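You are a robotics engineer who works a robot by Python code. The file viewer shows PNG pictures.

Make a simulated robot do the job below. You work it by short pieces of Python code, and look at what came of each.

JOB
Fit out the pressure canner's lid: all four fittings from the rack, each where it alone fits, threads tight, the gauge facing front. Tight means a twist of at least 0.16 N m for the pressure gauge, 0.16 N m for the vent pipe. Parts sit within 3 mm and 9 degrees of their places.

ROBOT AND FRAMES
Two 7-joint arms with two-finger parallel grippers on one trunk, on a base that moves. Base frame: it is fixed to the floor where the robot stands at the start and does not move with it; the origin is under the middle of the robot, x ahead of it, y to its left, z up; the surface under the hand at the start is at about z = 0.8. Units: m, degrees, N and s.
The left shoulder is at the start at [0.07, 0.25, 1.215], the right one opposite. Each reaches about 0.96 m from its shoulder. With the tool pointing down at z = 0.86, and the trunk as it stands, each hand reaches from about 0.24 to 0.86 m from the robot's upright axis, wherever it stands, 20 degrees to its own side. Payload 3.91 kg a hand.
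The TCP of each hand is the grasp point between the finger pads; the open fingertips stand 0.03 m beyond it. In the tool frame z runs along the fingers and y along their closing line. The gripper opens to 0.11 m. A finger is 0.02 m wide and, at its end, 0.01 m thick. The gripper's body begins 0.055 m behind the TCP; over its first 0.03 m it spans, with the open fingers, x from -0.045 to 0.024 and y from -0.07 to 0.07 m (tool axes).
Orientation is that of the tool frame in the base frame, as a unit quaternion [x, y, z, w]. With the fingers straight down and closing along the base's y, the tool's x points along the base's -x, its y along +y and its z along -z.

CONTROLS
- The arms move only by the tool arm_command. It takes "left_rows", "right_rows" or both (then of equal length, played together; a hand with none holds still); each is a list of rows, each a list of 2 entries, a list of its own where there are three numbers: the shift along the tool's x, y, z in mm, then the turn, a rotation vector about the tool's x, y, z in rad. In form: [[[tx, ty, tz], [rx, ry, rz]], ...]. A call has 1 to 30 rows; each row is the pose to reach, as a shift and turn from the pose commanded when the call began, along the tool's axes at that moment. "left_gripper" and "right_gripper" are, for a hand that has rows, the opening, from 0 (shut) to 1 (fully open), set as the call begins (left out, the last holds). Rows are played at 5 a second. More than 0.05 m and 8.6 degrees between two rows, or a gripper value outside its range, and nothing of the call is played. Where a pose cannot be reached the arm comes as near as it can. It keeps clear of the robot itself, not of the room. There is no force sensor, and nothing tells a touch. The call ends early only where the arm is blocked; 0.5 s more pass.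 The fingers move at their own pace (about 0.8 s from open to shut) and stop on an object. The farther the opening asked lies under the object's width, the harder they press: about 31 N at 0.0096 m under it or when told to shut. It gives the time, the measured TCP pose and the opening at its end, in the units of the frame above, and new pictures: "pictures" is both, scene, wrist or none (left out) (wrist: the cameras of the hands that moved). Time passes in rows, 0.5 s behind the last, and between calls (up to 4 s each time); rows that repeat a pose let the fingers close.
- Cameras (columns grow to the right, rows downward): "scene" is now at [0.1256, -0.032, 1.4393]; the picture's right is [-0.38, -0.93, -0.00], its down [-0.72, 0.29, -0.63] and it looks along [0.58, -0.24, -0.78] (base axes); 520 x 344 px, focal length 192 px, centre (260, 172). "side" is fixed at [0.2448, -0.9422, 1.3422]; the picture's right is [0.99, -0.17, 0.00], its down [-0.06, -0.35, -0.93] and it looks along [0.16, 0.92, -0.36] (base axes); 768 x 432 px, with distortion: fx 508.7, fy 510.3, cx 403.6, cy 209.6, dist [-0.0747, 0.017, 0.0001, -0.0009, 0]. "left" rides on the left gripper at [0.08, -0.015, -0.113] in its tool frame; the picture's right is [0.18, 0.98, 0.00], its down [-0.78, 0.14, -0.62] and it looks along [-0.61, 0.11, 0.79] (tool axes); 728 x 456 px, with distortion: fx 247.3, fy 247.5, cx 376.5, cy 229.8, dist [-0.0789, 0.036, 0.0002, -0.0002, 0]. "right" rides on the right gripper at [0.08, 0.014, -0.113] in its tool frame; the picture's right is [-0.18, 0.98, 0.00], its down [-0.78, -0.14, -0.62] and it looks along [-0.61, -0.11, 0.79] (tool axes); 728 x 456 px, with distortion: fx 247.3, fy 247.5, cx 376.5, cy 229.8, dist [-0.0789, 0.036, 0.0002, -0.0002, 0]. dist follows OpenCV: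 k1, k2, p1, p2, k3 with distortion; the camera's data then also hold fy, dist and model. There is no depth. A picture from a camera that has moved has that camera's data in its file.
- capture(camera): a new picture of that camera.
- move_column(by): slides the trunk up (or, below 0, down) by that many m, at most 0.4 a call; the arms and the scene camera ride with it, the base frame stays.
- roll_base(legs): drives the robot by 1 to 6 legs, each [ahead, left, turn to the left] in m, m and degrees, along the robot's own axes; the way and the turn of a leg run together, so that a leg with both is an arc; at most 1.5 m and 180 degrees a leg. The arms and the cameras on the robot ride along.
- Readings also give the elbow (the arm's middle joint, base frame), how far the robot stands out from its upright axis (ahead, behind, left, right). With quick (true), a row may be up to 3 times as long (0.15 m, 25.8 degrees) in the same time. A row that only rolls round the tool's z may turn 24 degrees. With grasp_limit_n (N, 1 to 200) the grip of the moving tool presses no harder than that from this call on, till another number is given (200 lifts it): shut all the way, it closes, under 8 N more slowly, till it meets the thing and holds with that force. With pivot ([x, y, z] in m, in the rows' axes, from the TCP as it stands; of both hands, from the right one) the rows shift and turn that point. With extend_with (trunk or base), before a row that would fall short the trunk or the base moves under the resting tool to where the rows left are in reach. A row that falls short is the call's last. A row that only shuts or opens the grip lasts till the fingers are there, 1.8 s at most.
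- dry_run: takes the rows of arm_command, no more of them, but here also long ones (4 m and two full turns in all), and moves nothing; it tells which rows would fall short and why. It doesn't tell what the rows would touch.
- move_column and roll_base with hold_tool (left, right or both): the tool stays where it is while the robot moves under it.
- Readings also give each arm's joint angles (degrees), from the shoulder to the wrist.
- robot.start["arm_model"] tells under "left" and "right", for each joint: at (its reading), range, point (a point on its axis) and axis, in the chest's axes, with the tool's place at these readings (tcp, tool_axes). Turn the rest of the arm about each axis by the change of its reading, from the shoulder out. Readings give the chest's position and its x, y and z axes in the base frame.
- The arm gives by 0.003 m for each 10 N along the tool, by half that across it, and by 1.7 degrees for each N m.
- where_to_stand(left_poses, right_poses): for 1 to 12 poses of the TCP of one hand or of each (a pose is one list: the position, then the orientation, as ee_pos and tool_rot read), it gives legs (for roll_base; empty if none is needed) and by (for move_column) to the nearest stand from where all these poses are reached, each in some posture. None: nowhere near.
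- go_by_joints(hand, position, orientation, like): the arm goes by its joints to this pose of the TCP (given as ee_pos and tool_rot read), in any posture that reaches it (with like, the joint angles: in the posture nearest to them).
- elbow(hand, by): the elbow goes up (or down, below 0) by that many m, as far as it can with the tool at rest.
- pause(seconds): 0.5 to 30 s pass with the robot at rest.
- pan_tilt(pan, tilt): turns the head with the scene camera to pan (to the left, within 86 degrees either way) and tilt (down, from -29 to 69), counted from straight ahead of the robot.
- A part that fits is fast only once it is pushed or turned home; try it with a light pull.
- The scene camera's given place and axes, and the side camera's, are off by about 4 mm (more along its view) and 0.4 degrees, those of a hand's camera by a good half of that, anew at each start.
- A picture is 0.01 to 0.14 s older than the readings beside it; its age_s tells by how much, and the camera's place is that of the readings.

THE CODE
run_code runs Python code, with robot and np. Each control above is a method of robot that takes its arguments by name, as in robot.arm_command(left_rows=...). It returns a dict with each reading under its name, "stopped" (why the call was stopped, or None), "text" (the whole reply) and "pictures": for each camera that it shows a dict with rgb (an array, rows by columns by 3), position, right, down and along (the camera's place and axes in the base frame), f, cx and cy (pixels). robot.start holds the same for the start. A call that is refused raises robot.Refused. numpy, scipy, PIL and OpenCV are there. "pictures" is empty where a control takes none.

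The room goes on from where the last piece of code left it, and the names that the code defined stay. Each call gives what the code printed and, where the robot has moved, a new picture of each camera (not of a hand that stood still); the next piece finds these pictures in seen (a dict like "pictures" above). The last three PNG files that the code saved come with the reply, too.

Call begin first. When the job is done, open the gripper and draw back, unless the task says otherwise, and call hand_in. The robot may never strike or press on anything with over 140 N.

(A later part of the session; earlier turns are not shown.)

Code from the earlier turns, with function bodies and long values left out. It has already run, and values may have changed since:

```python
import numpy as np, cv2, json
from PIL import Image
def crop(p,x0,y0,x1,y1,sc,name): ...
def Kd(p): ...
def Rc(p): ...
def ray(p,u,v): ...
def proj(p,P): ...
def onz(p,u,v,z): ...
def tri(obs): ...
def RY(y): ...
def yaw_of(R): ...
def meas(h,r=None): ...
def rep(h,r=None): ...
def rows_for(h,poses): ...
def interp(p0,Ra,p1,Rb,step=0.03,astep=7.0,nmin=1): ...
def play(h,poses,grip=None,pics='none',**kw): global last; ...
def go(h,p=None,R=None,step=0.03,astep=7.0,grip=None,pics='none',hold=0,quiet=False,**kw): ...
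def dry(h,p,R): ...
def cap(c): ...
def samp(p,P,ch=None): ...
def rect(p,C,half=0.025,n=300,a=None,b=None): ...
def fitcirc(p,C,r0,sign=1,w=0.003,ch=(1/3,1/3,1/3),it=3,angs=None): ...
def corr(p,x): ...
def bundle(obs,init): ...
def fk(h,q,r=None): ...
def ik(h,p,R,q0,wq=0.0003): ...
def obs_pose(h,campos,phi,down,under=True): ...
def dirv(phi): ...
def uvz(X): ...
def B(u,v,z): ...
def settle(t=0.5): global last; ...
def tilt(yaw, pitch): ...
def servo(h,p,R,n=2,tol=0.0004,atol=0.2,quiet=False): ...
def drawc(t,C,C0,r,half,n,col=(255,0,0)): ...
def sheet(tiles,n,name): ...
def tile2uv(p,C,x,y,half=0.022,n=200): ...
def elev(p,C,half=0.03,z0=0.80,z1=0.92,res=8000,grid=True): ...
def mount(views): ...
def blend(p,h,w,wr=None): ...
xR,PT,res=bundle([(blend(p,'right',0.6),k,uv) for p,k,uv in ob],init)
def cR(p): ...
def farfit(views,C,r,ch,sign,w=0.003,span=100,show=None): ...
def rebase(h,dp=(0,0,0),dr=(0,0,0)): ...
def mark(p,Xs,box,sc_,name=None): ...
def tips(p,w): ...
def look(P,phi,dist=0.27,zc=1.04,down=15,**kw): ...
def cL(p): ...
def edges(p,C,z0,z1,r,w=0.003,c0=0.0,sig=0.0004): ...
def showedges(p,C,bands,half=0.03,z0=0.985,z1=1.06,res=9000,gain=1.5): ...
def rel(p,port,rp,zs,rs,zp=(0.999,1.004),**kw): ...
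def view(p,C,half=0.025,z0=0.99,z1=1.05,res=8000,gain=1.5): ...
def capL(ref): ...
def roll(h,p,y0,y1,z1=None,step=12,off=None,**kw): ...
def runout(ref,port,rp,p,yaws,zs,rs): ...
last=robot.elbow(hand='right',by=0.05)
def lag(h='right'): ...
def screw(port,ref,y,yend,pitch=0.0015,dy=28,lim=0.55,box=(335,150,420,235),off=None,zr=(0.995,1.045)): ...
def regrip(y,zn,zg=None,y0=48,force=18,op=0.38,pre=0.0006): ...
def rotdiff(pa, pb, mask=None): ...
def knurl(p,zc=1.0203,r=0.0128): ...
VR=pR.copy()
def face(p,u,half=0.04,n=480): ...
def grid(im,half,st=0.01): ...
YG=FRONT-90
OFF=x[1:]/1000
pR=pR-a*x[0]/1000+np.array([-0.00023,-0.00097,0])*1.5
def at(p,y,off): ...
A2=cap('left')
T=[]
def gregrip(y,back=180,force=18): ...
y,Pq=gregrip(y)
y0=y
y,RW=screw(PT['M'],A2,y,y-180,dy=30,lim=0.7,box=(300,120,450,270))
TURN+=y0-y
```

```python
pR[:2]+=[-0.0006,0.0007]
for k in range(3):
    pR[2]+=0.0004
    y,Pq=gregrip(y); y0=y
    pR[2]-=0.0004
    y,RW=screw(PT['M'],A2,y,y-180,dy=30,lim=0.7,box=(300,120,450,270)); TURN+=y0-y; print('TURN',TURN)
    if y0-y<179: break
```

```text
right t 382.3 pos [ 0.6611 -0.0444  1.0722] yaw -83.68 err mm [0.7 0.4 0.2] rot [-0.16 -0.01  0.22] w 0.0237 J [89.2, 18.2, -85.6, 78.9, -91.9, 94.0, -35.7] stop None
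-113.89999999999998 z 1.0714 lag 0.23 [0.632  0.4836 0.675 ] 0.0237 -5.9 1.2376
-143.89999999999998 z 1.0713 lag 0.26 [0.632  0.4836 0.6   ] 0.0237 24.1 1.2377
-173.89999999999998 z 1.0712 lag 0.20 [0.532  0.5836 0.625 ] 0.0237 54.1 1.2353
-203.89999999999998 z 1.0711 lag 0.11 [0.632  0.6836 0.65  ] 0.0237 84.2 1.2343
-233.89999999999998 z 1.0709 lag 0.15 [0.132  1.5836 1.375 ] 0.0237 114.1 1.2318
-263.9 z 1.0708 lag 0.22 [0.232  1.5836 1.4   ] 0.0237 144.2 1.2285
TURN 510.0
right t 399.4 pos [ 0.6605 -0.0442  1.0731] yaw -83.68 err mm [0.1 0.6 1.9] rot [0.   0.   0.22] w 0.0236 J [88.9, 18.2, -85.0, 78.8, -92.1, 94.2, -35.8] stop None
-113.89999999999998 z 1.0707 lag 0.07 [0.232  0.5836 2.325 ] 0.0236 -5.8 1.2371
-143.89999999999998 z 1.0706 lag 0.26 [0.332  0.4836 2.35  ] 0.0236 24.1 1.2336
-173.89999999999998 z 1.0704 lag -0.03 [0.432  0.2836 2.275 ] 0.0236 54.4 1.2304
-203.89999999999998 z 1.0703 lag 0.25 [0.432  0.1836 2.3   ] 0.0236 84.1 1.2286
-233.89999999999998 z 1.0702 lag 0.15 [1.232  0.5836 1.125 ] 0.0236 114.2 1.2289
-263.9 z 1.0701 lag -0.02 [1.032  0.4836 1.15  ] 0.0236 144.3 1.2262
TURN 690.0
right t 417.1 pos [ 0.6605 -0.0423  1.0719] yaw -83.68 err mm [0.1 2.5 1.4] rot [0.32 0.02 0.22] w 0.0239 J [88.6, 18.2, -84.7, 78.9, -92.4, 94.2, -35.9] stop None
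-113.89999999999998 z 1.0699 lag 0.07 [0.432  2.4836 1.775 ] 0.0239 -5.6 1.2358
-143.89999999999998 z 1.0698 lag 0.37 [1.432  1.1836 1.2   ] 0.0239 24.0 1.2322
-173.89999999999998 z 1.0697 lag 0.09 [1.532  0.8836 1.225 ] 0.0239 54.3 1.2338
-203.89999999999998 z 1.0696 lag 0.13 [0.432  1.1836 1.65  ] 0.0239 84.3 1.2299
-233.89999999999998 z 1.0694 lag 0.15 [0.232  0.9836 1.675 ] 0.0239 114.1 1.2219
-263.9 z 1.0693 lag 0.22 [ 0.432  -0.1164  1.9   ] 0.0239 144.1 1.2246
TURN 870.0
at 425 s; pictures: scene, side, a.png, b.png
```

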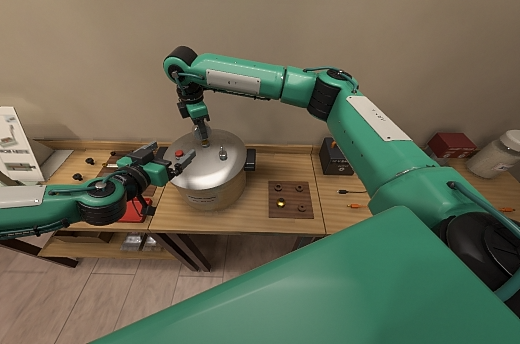

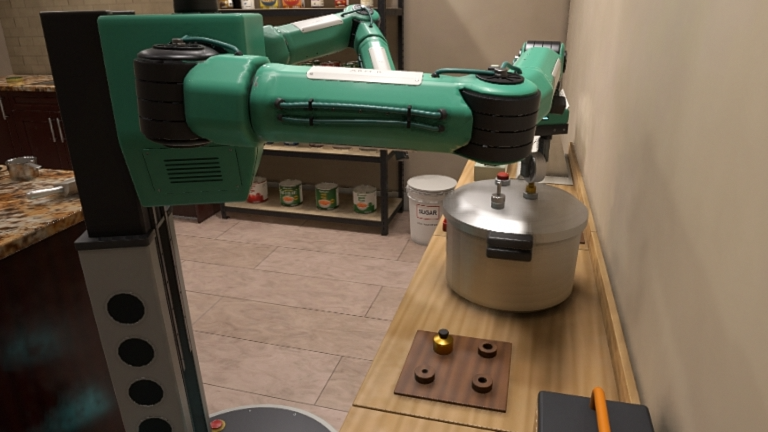

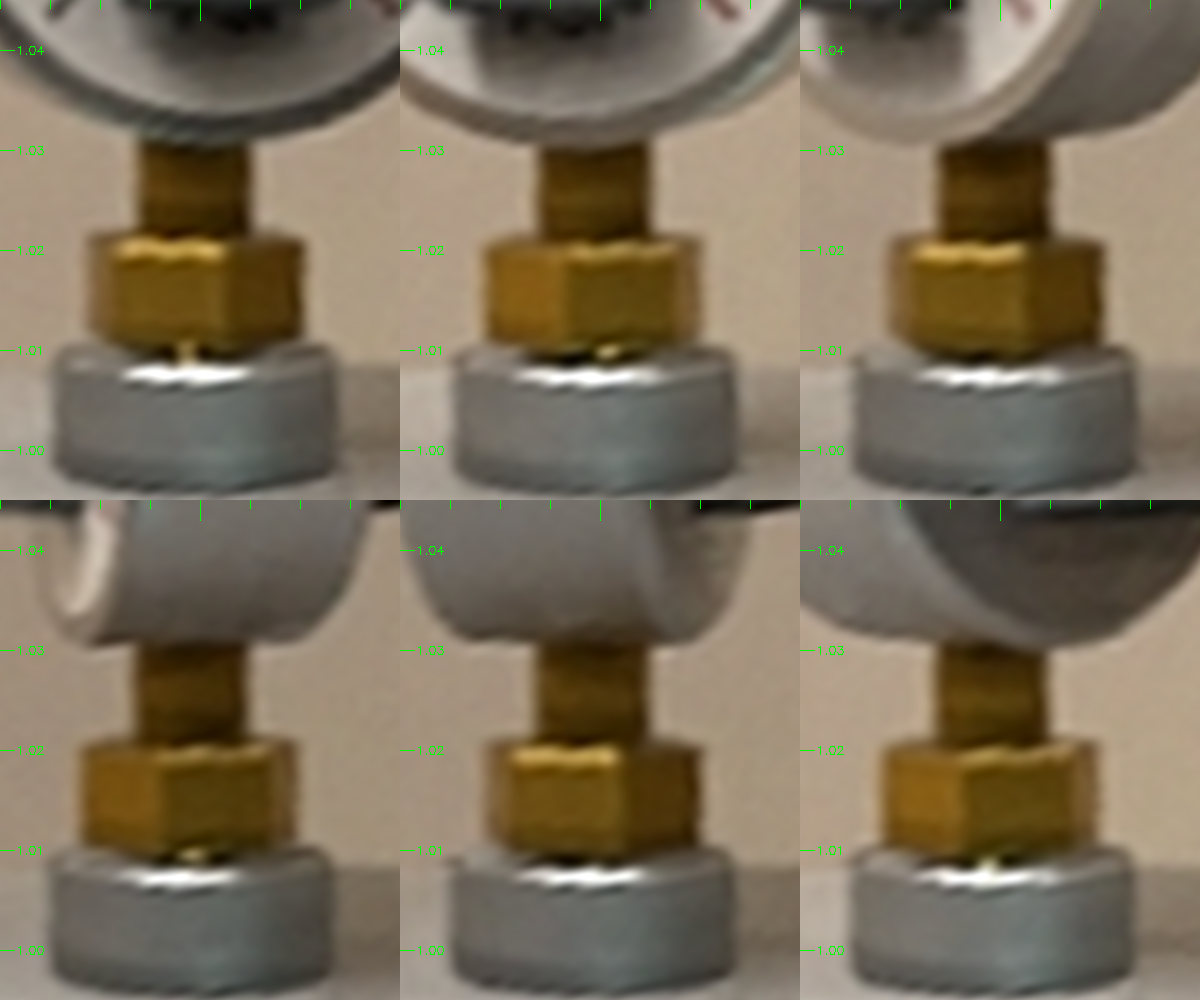

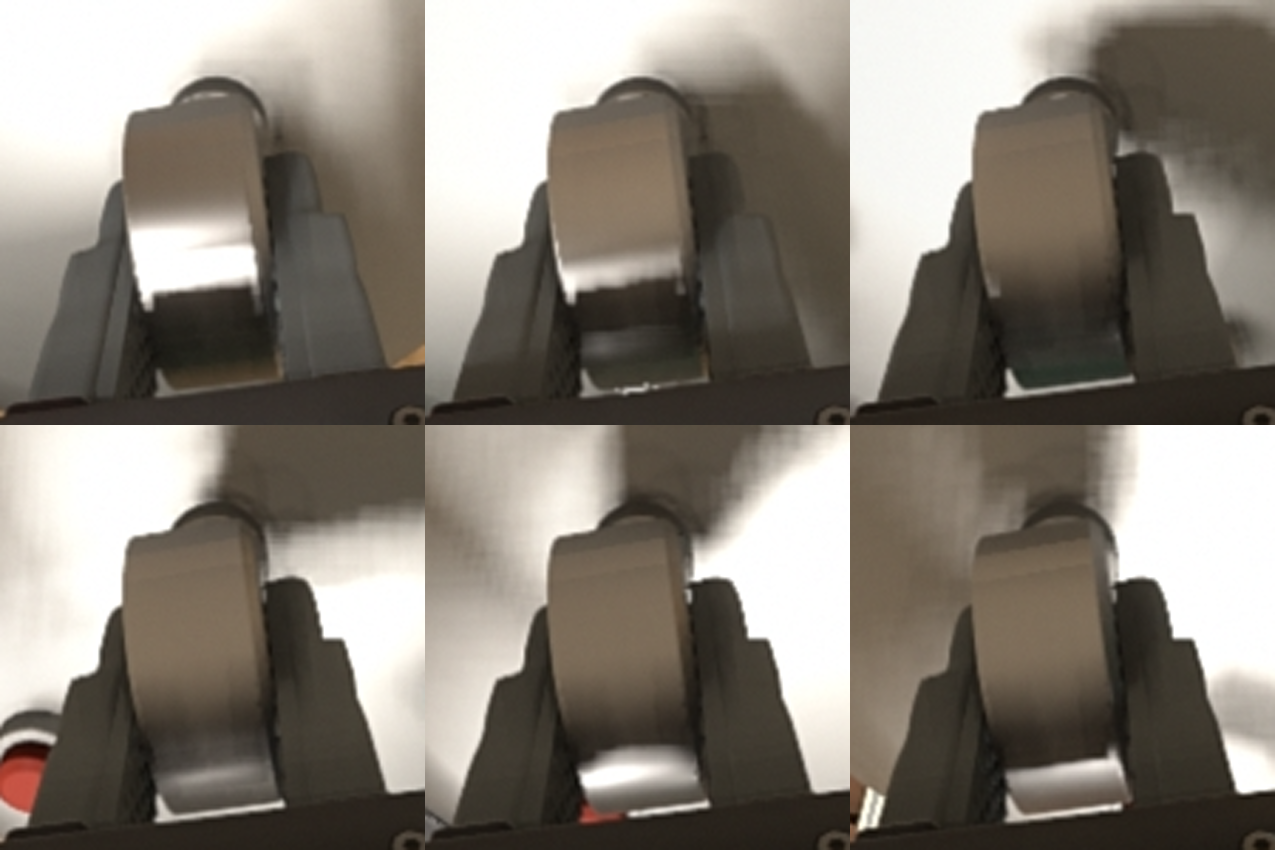

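```python
pR[2]+=0.0004
y,Pq=gregrip(y); y0=y; pR[2]-=0.0004
y,RW=screw(PT['M'],A2,y,y-140,dy=20,lim=0.6,box=(300,120,450,270)); TURN+=y0-y; print('TURN',TURN)
if y0-y>139:
    pR[2]+=0.0004
    y,Pq=gregrip(y,force=22); y0=y; pR[2]-=0.0002
    y,RW=screw(PT['M'],A2,y,YG+10,dy=7.5,lim=0.6,box=(300,120,450,270)); TURN+=y0-y; print('TURN',TURN)
```

```text
right t 434.6 pos [ 0.6609 -0.0436  1.0722] yaw -83.68 err mm [0.5 1.2 2.5] rot [ 0.01 -0.16  0.22] w 0.0239 J [88.4, 18.2, -84.4, 79.0, -92.7, 94.4, -35.7] stop None
-103.89999999999998 z 1.0692 lag 0.25 [0.632  1.1836 2.8833] 0.0239 -15.9 1.2354
-123.89999999999998 z 1.0691 lag 0.46 [0.832  1.0836 2.8667] 0.0239 4.0 1.2329
-143.89999999999998 z 1.0691 lag 0.15 [0.932  0.9836 2.85  ] 0.0239 24.2 1.2305
-163.89999999999998 z 1.0690 lag 0.34 [0.932  0.8836 2.9333] 0.0239 44.1 1.2298
-183.89999999999998 z 1.0689 lag 0.35 [0.932  0.7836 2.9167] 0.0239 64.1 1.2271
-203.89999999999998 z 1.0688 lag 0.13 [0.932  0.6836 2.9   ] 0.0239 84.1 1.2262
-223.89999999999998 z 1.0687 lag 0.36 [0.332  0.8836 1.2833] 0.0239 103.8 1.2285
TURN 1010.0
right t 451.7 pos [ 0.6611 -0.0431  1.0697] yaw -43.54 err mm [0.7 1.7 0.6] rot [-0.15 -0.06  0.36] w 0.0236 J [88.5, 18.2, -84.8, 78.9, -92.6, 94.2, -75.9] stop None
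-51.39999999999998 z 1.0689 lag 0.22 [0.732  1.6836 0.8146] 0.0236 -68.3 1.235
-58.89999999999998 z 1.0689 lag 0.23 [0.732  1.7836 0.8458] 0.0236 -60.8 1.235
-66.39999999999998 z 1.0688 lag 0.07 [0.732  1.7836 0.8771] 0.0236 -53.0 1.235
-73.89999999999998 z 1.0688 lag 0.16 [0.732  1.7836 0.8083] 0.0236 -45.6 1.2336
-81.39999999999998 z 1.0688 lag 0.16 [0.732  1.7836 0.8396] 0.0236 -38.1 1.2358
-88.89999999999998 z 1.0687 lag 0.28 [0.732  1.7836 0.8708] 0.0236 -30.8 1.2346
-96.39999999999998 z 1.0687 lag 0.56 [0.832  1.7836 0.8021] 0.0236 -23.6 1.2346
-103.89999999999998 z 1.0687 lag 0.58 [0.832  1.7836 0.8333] 0.0236 -16.1 1.2327
TURN 1070.0
at 457 s; pictures: scene, right, side, a.png, b.png
```

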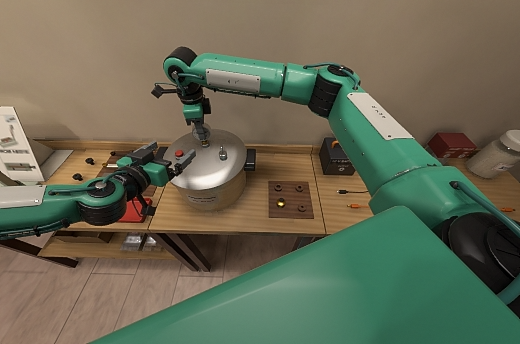

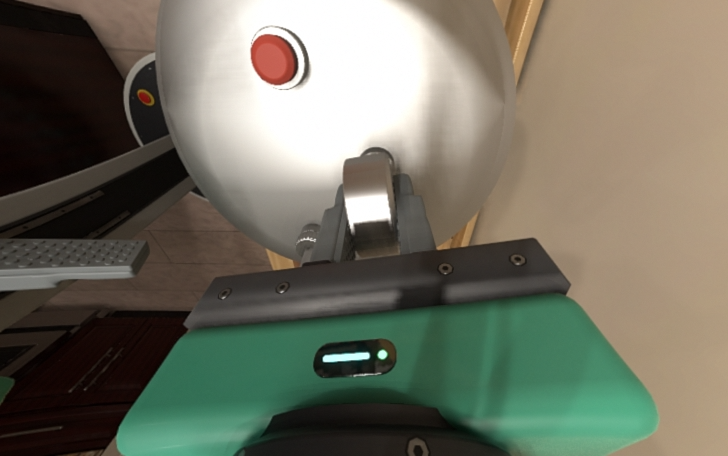

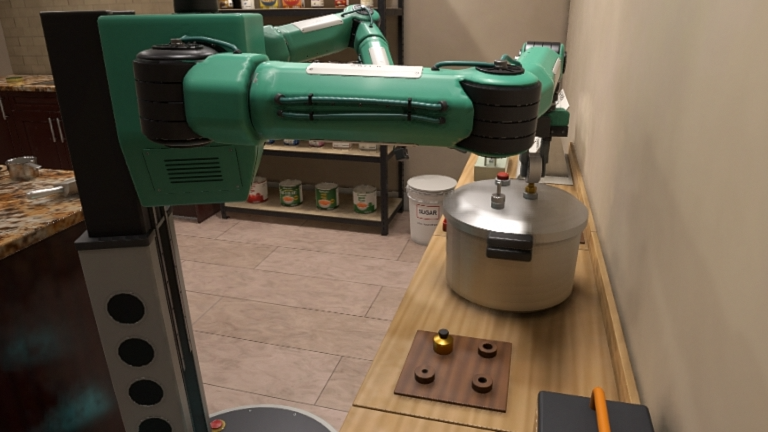

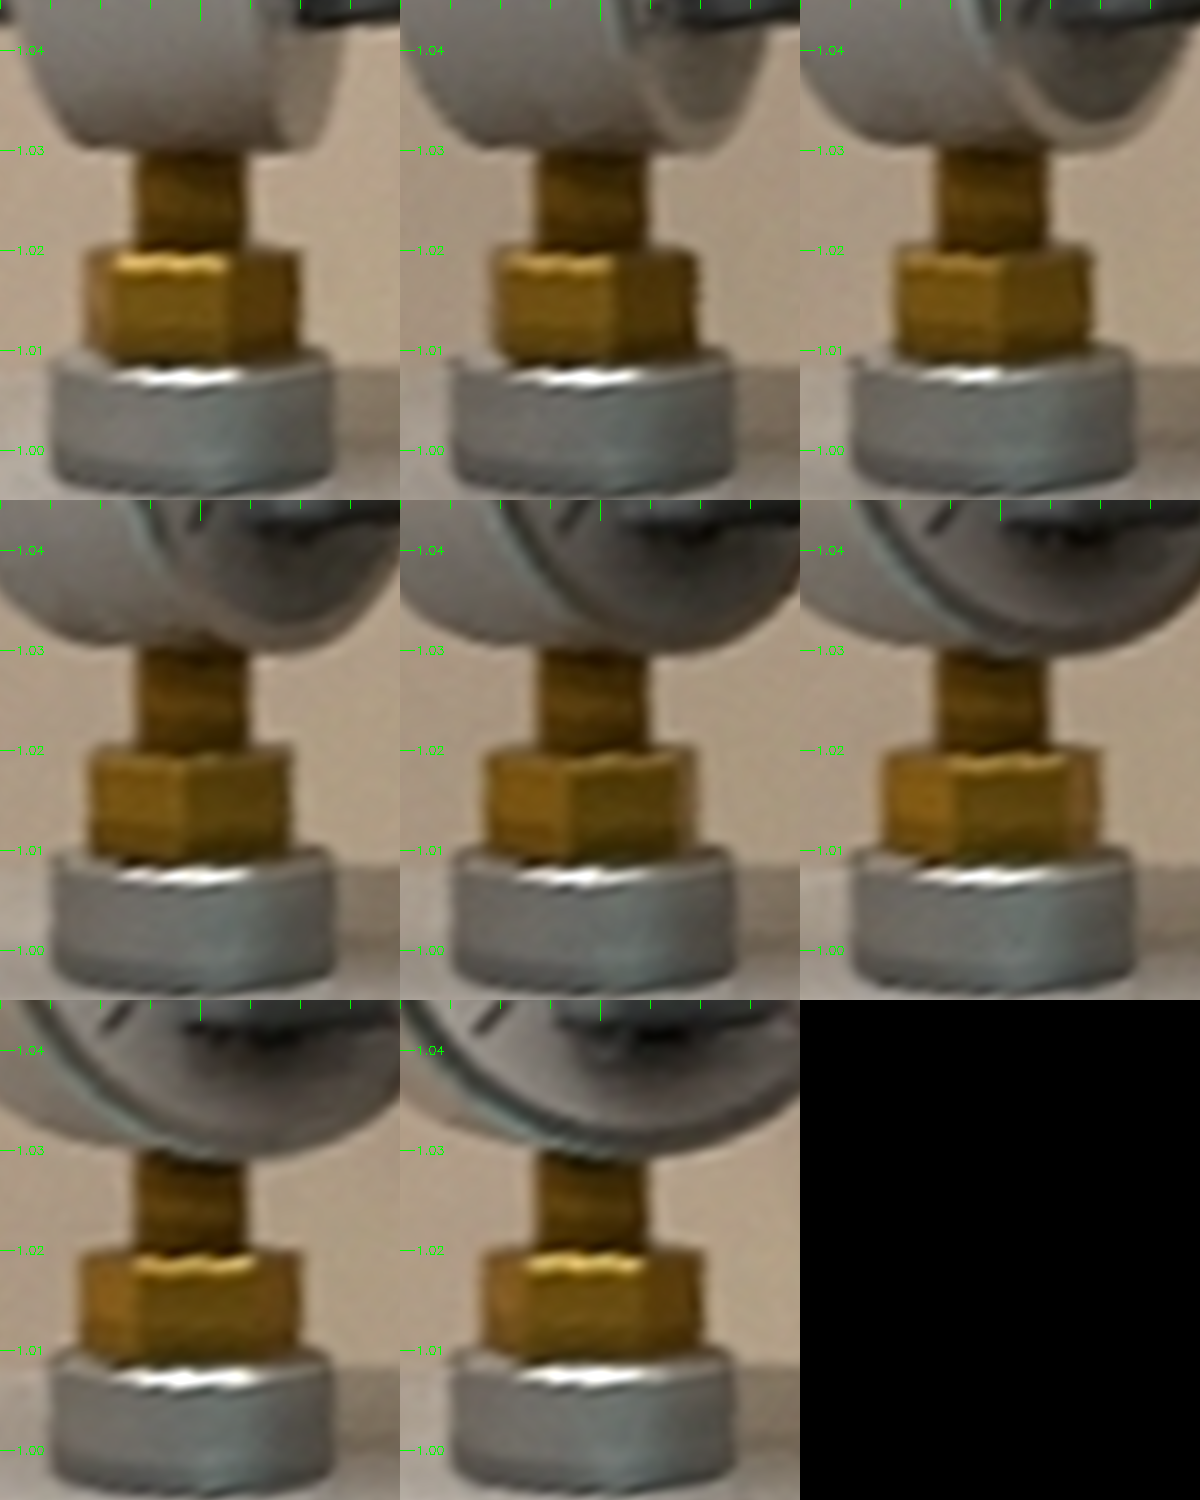

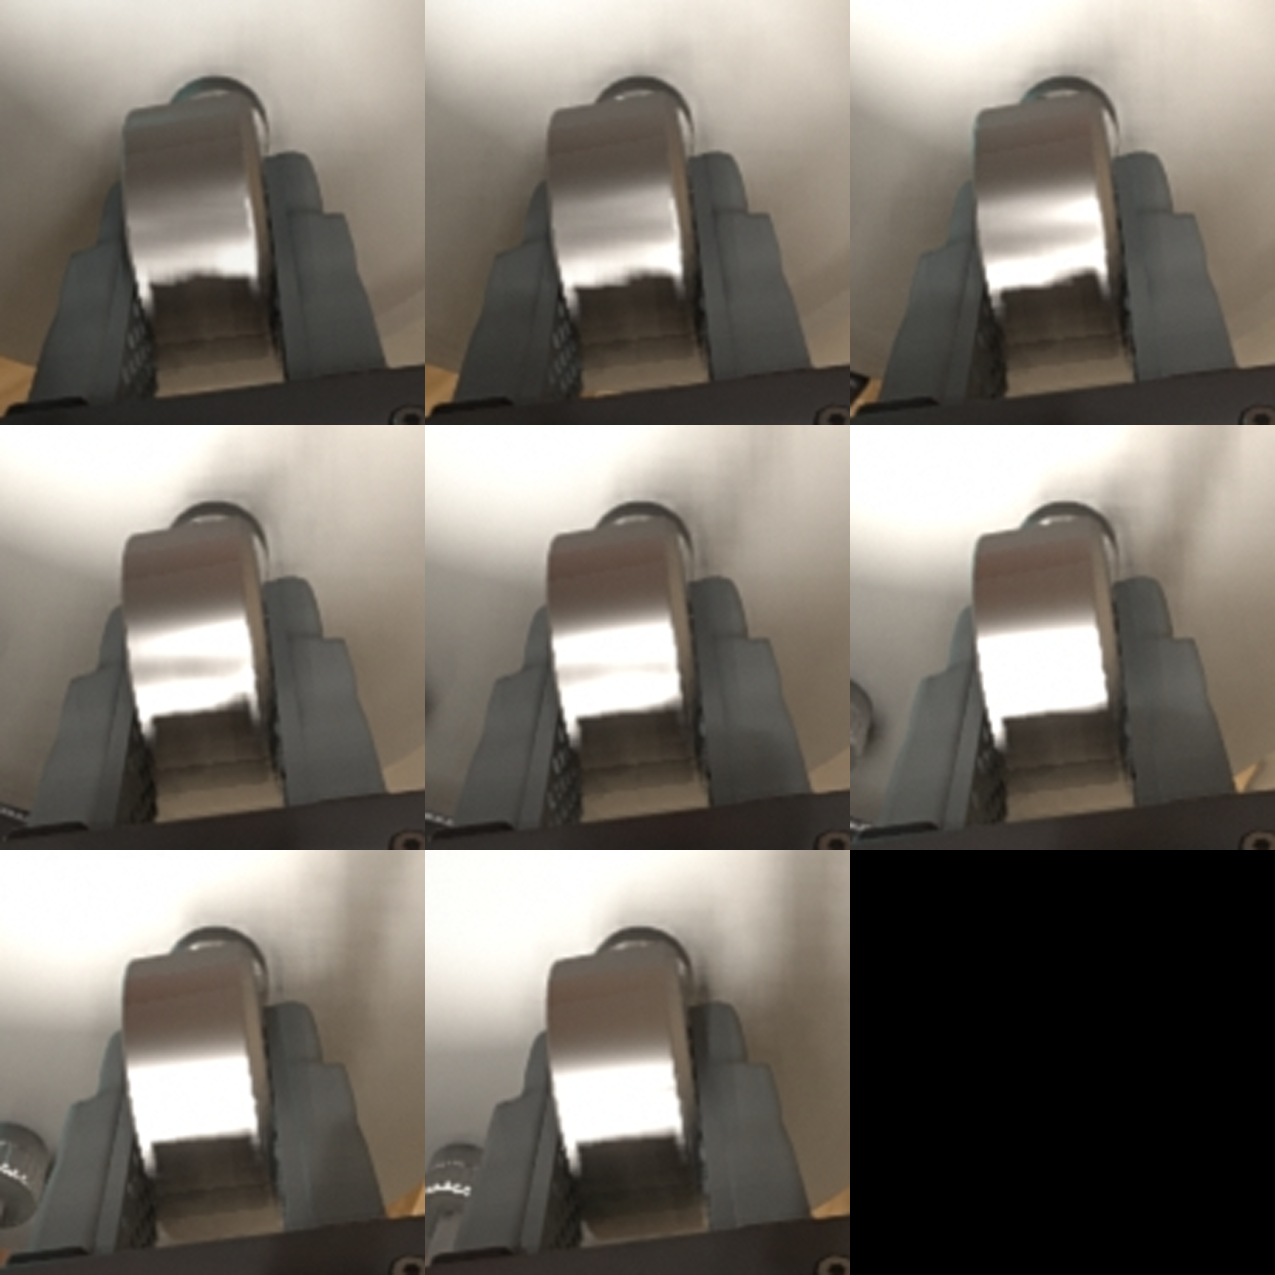

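```python
y0=y
y,RW=screw(PT['M'],A2,y,YG,dy=2,lim=1.05,box=(300,120,450,270)); TURN+=y0-y; print('TURN',TURN)
```

```text
-105.89999999999998 z 1.0687 lag 0.79 [0.832  1.7836 0.8417] 0.0236 -14.3 1.2327
-107.89999999999998 z 1.0687 lag 0.65 [0.832  1.7836 0.85  ] 0.0236 -12.1 1.2327
-109.89999999999998 z 1.0686 lag 0.62 [0.832  1.7836 0.8583] 0.0236 -10.1 1.2332
-111.89999999999998 z 1.0686 lag 0.55 [0.832  1.7836 0.8667] 0.0236 -8.0 1.2312
-113.89999999999998 z 1.0686 lag 0.64 [0.832  1.7836 0.875 ] 0.0236 -6.2 1.2312
TURN 1080.0
at 460 s; pictures: scene, right, side, a.png, b.png
```

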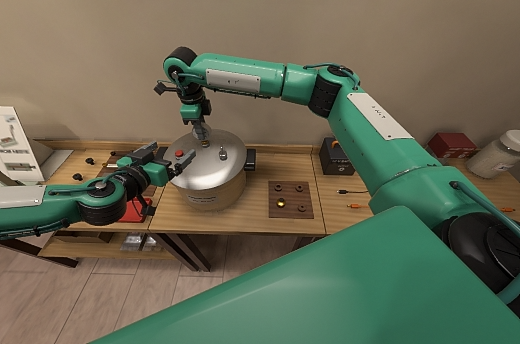

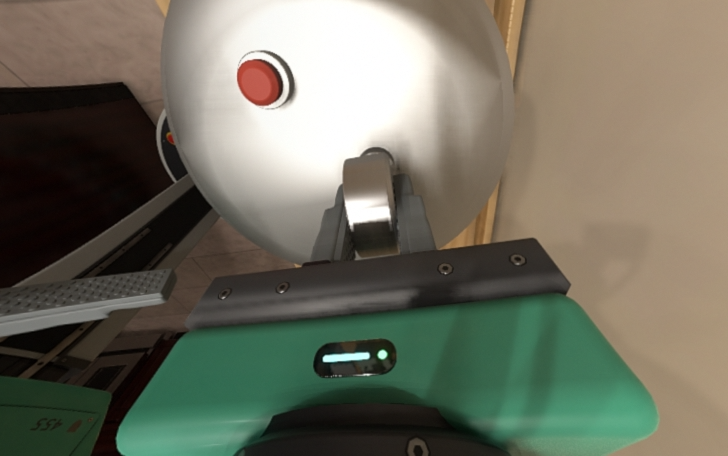

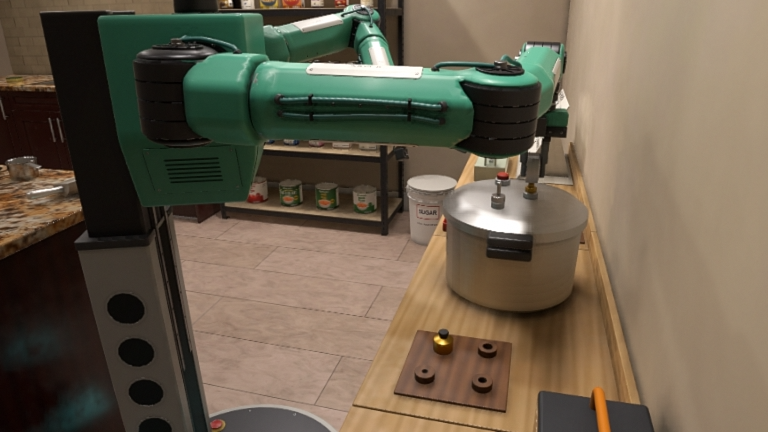

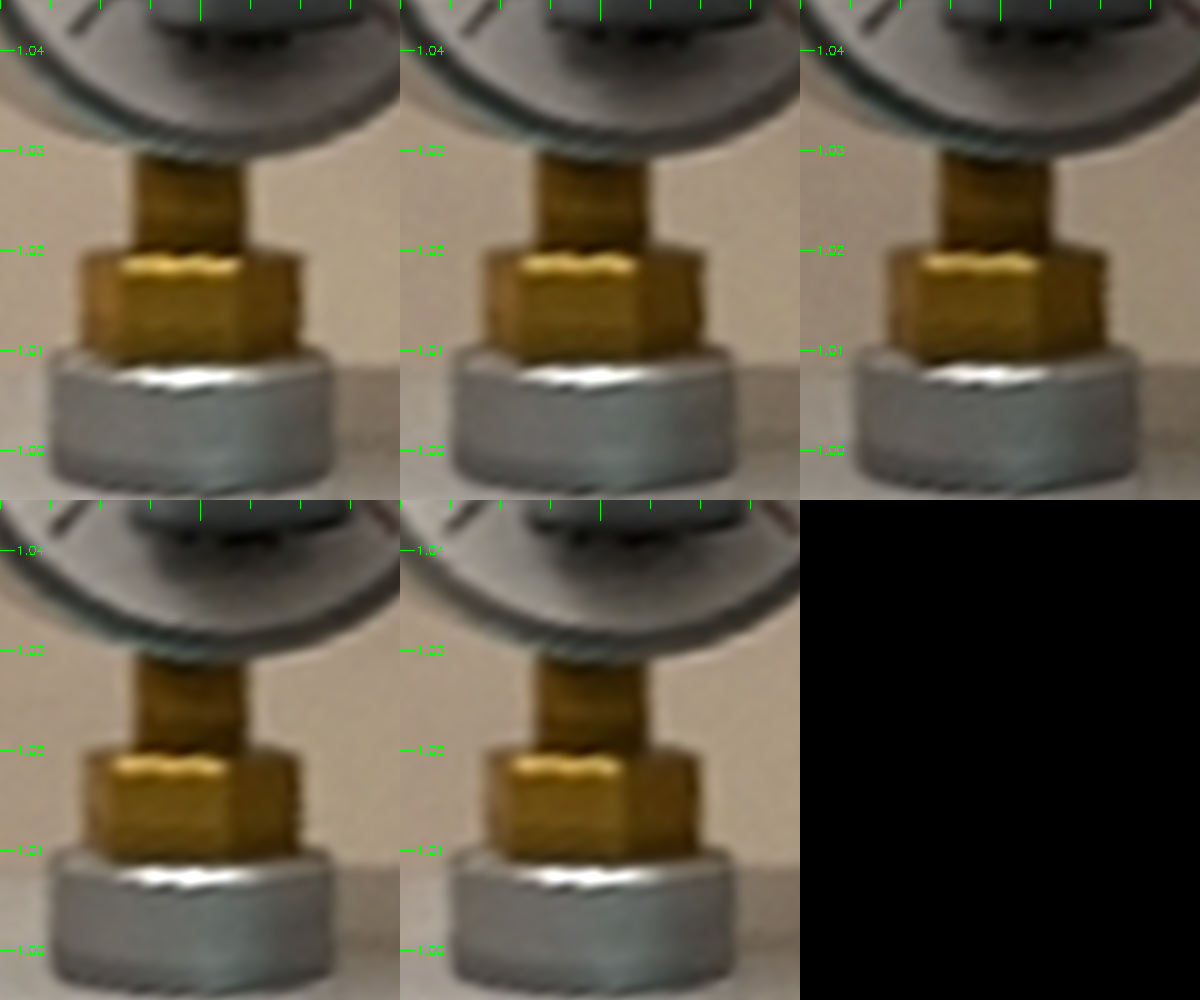

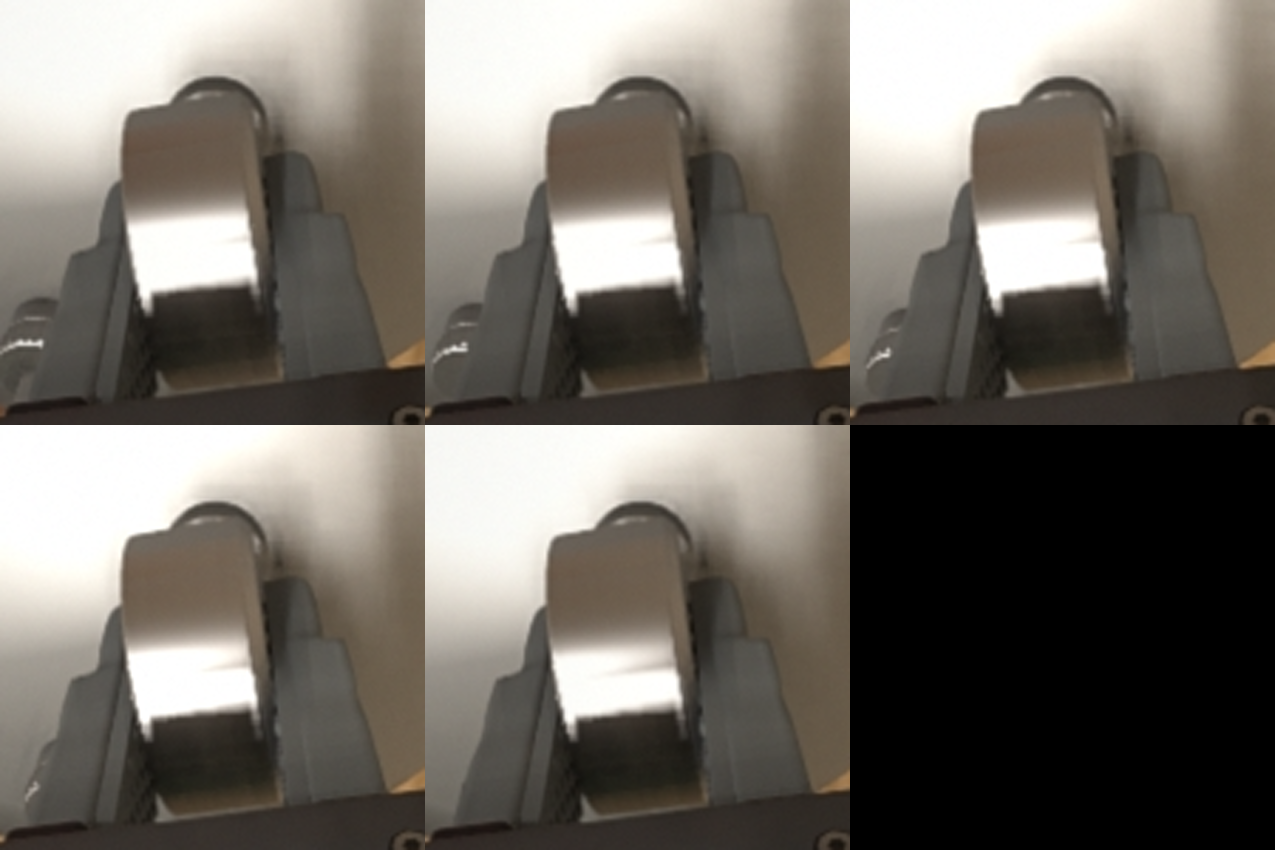

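```python
y0=y
y,RW=screw(PT['M'],A2,y,YG-3,dy=1.0,lim=1.1,box=(300,120,450,270)); TURN+=y0-y; print('TURN',TURN)
Pa=cap('right'); print(lag())
go('right',grip=0.5,hold=4); settle(); Pb=cap('right'); print(lag())
m=np.zeros((456,728),np.uint8); m[5:250,5:-5]=255; m[130:,285:470]=0; m[230:,:200]=0
d=rotdiff(Pa,Pb,m); print('torque ~',-d/1.7)
```

```text
-114.89999999999998 z 1.0686 lag 0.91 [0.832  1.8836 0.8792] 0.0236 -5.4 1.2312
-115.89999999999998 z 1.0686 lag 1.40 [0.932  1.8836 0.8833] 0.0239 -5.0 1.2312
TURN 1082.0
(np.float64(1.4048784279888844), array([0.932 , 1.8836, 0.8833]))
right t 462.5 pos [ 0.6608 -0.0426  1.0699] yaw -115.99 err mm [0.4 2.2 1.3] rot [-0.22  0.13 -0.09] w 0.0551 J [87.9, 18.0, -83.8, 78.7, -93.3, 95.1, -3.5] stop None
(np.float64(-0.08923343511141311), array([0.432 , 2.1836, 1.3833]))
n 108 rot deg [ 0.4929 -0.1571 -1.5715] shift mm [-0.5749 -0.1475  0.3047] res 0.2995119030372745
torque ~ 0.9243904272063213
at 463 s; pictures: scene, right, side, a.png, b.png
```

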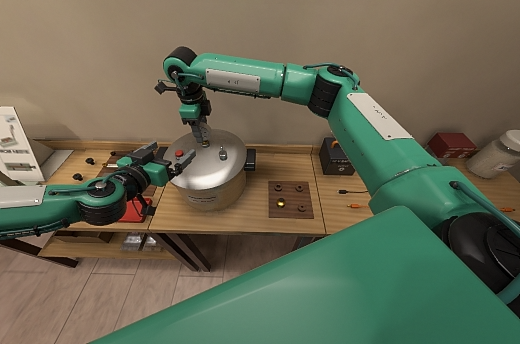

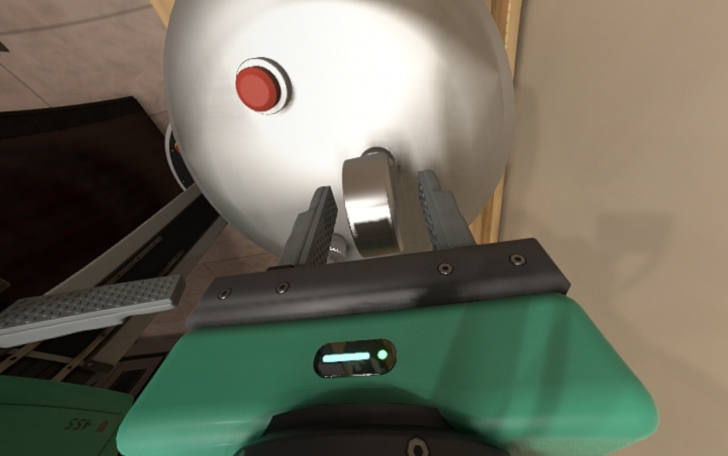

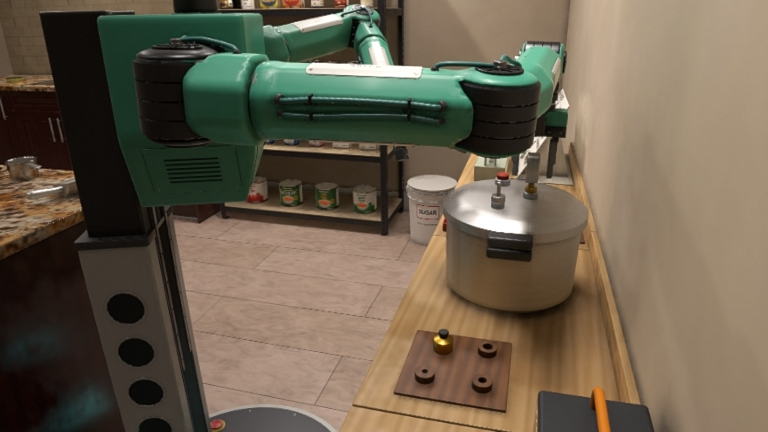

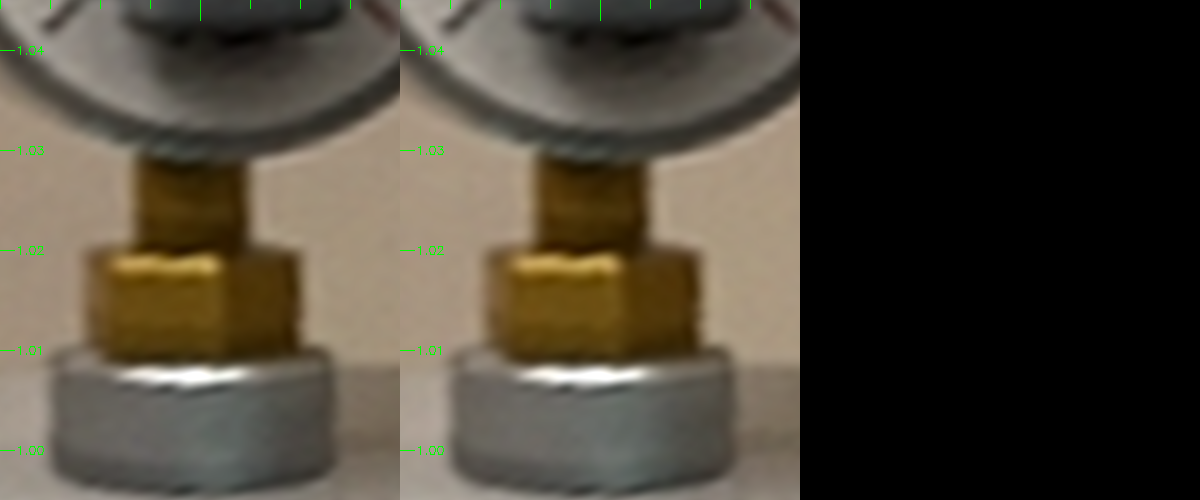

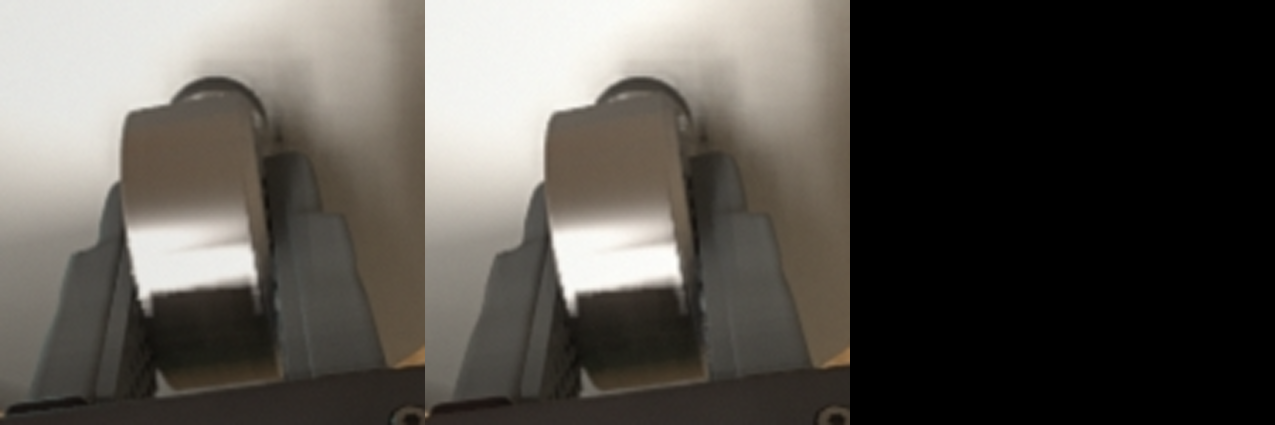

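```python
go('right',np.r_[pR[:2],1.15],y,step=0.015,hold=2); settle(); Gt=cR(cap('right'))
Image.fromarray(grid(rect(Gt,np.r_[PT['M'][:2],1.07],0.045,630),0.045)).save('a.png')
go('right',np.r_[pR[:2],1.18],y,quiet=True)
WT=PT['knob'].copy()
go('right',np.r_[WT[:2],1.15],20,quiet=True)
go('right',np.r_[WT[:2],0.92],20,grip=0.52,hold=2); settle(); G1=cap('right')
go('right',np.r_[WT[:2],0.88],20,step=0.01,hold=2); settle(); G2=cap('right')
mark(cR(G2),[WT]+tips(G2,last['right_gripper_width']),(300,120,460,260),6,'b.png')
```

```text
right t 464.7 pos [ 0.66   -0.0439  1.1505] yaw -115.99 err mm [-0.4  0.9  0.5] rot [-0.16  0.04 -0.09] w 0.0551 J [95.1, 17.4, -83.3, 77.1, -87.2, 99.1, -3.9] stop None
right t 473.3 pos [ 0.4348 -0.249   0.9198] yaw 19.92 err mm [-0.4 -0.8 -0.2] rot [-0.11 -0.02 -0.08] w 0.0569 J [71.0, 58.8, -91.3, 126.3, -108.8, 81.8, -131.0] stop None
right t 475.2 pos [ 0.4361 -0.2494  0.882 ] yaw 19.92 err mm [ 0.9 -1.2  2. ] rot [-0.09 -0.13 -0.08] w 0.0569 J [67.3, 57.6, -93.2, 123.6, -113.3, 78.4, -131.3] stop None
at 476 s; pictures: scene, right, side, a.png, b.png
```

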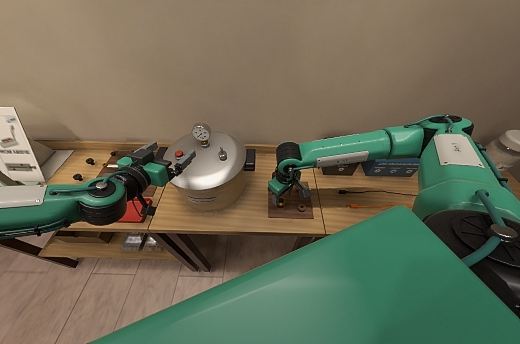

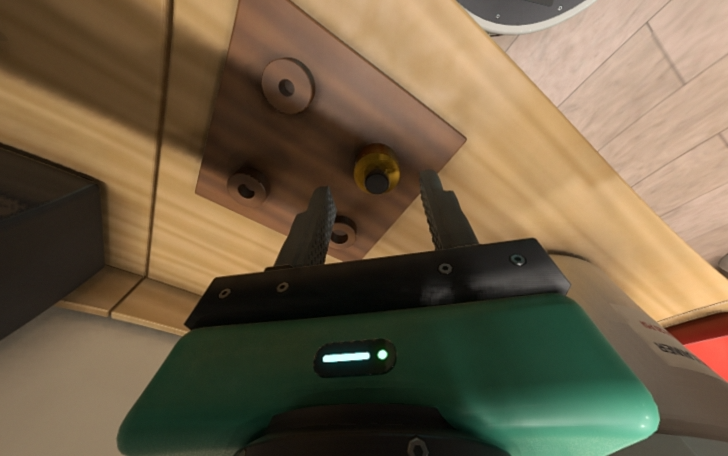

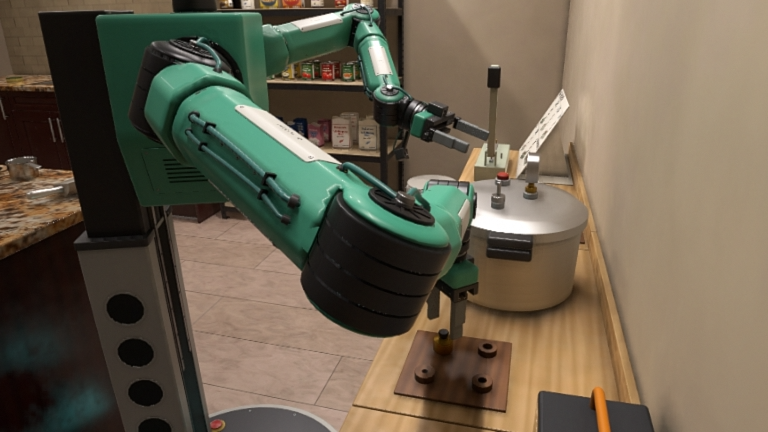

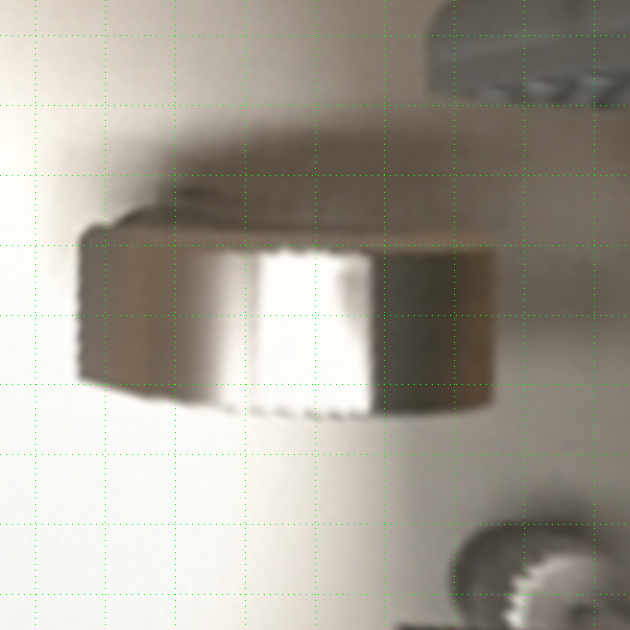

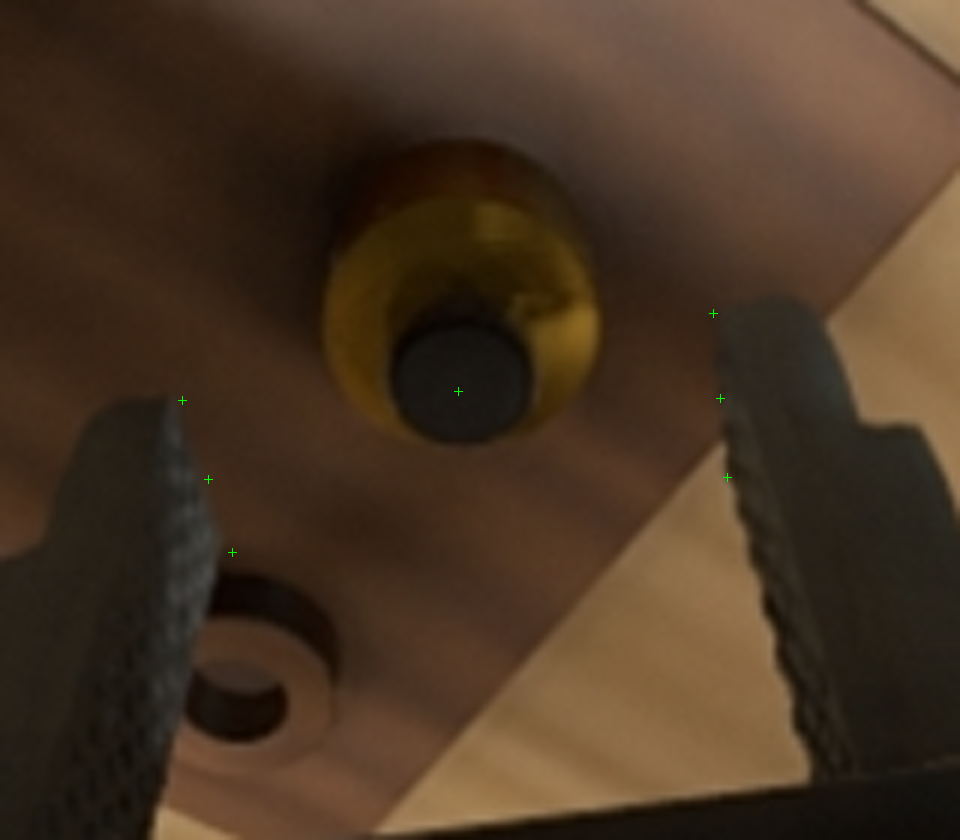

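```python
go('right',np.r_[WT[:2],0.842],20,step=0.008,hold=2)
go('right',grip=0.0,hold=7,grasp_limit_n=10)
go('right',grip=0.0,hold=3,grasp_limit_n=22)
go('right',np.r_[WT[:2],0.86],step=0.004,quiet=True)
go('right',np.r_[WT[:2],1.14],step=0.03,quiet=True)
look(PT['R'],-42,0.28,1.07,down=12)
pR=np.r_[VR[:2],1.14]; go('right',pR,20,quiet=True)
pR[2]=1.095; go('right',pR,20,step=0.01,hold=2); settle()
A2=cap('left')
Image.fromarray(view(A2,PT['R'],0.05,0.985,1.11,7000)).save('a.png')
```

```text
right t 477.2 pos [ 0.4356 -0.2477  0.8442] yaw 19.92 err mm [0.4 0.5 2.2] rot [-0.09 -0.13 -0.08] w 0.0569 J [63.8, 56.1, -94.8, 120.4, -117.1, 75.1, -131.5] stop None
right t 480.6 pos [ 0.4355 -0.2473  0.8444] yaw 20.04 err mm [0.3 0.9 2.4] rot [0.19 0.27 0.04] w 0.0336 J [63.8, 56.1, -94.7, 120.3, -116.6, 75.2, -131.8] stop None
right t 481.5 pos [ 0.4352 -0.2481  0.8445] yaw 20.04 err mm [0.  0.1 2.5] rot [ 0.04 -0.23  0.04] w 0.0335 J [63.8, 56.3, -94.7, 120.5, -117.1, 75.1, -131.5] stop None
left t 487.5 pos [0.4723 0.0272 1.1254] yaw -41.77 err mm [-0.9 -1.7  0.6] rot [ 0.02 -0.02  0.26] w 0.1102 J [105.1, 39.4, -121.7, 142.5, -10.3, -58.1, 109.0] stop None
right t 491.6 pos [ 0.5767 -0.0842  1.0964] yaw 20.04 err mm [-0.7  0.7  1.4] rot [ 0.04 -0.23  0.04] w 0.0335 J [90.8, 28.6, -83.5, 99.2, -88.6, 96.6, -129.3] stop None
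at 492 s; pictures: scene, right, left, side, a.png
```

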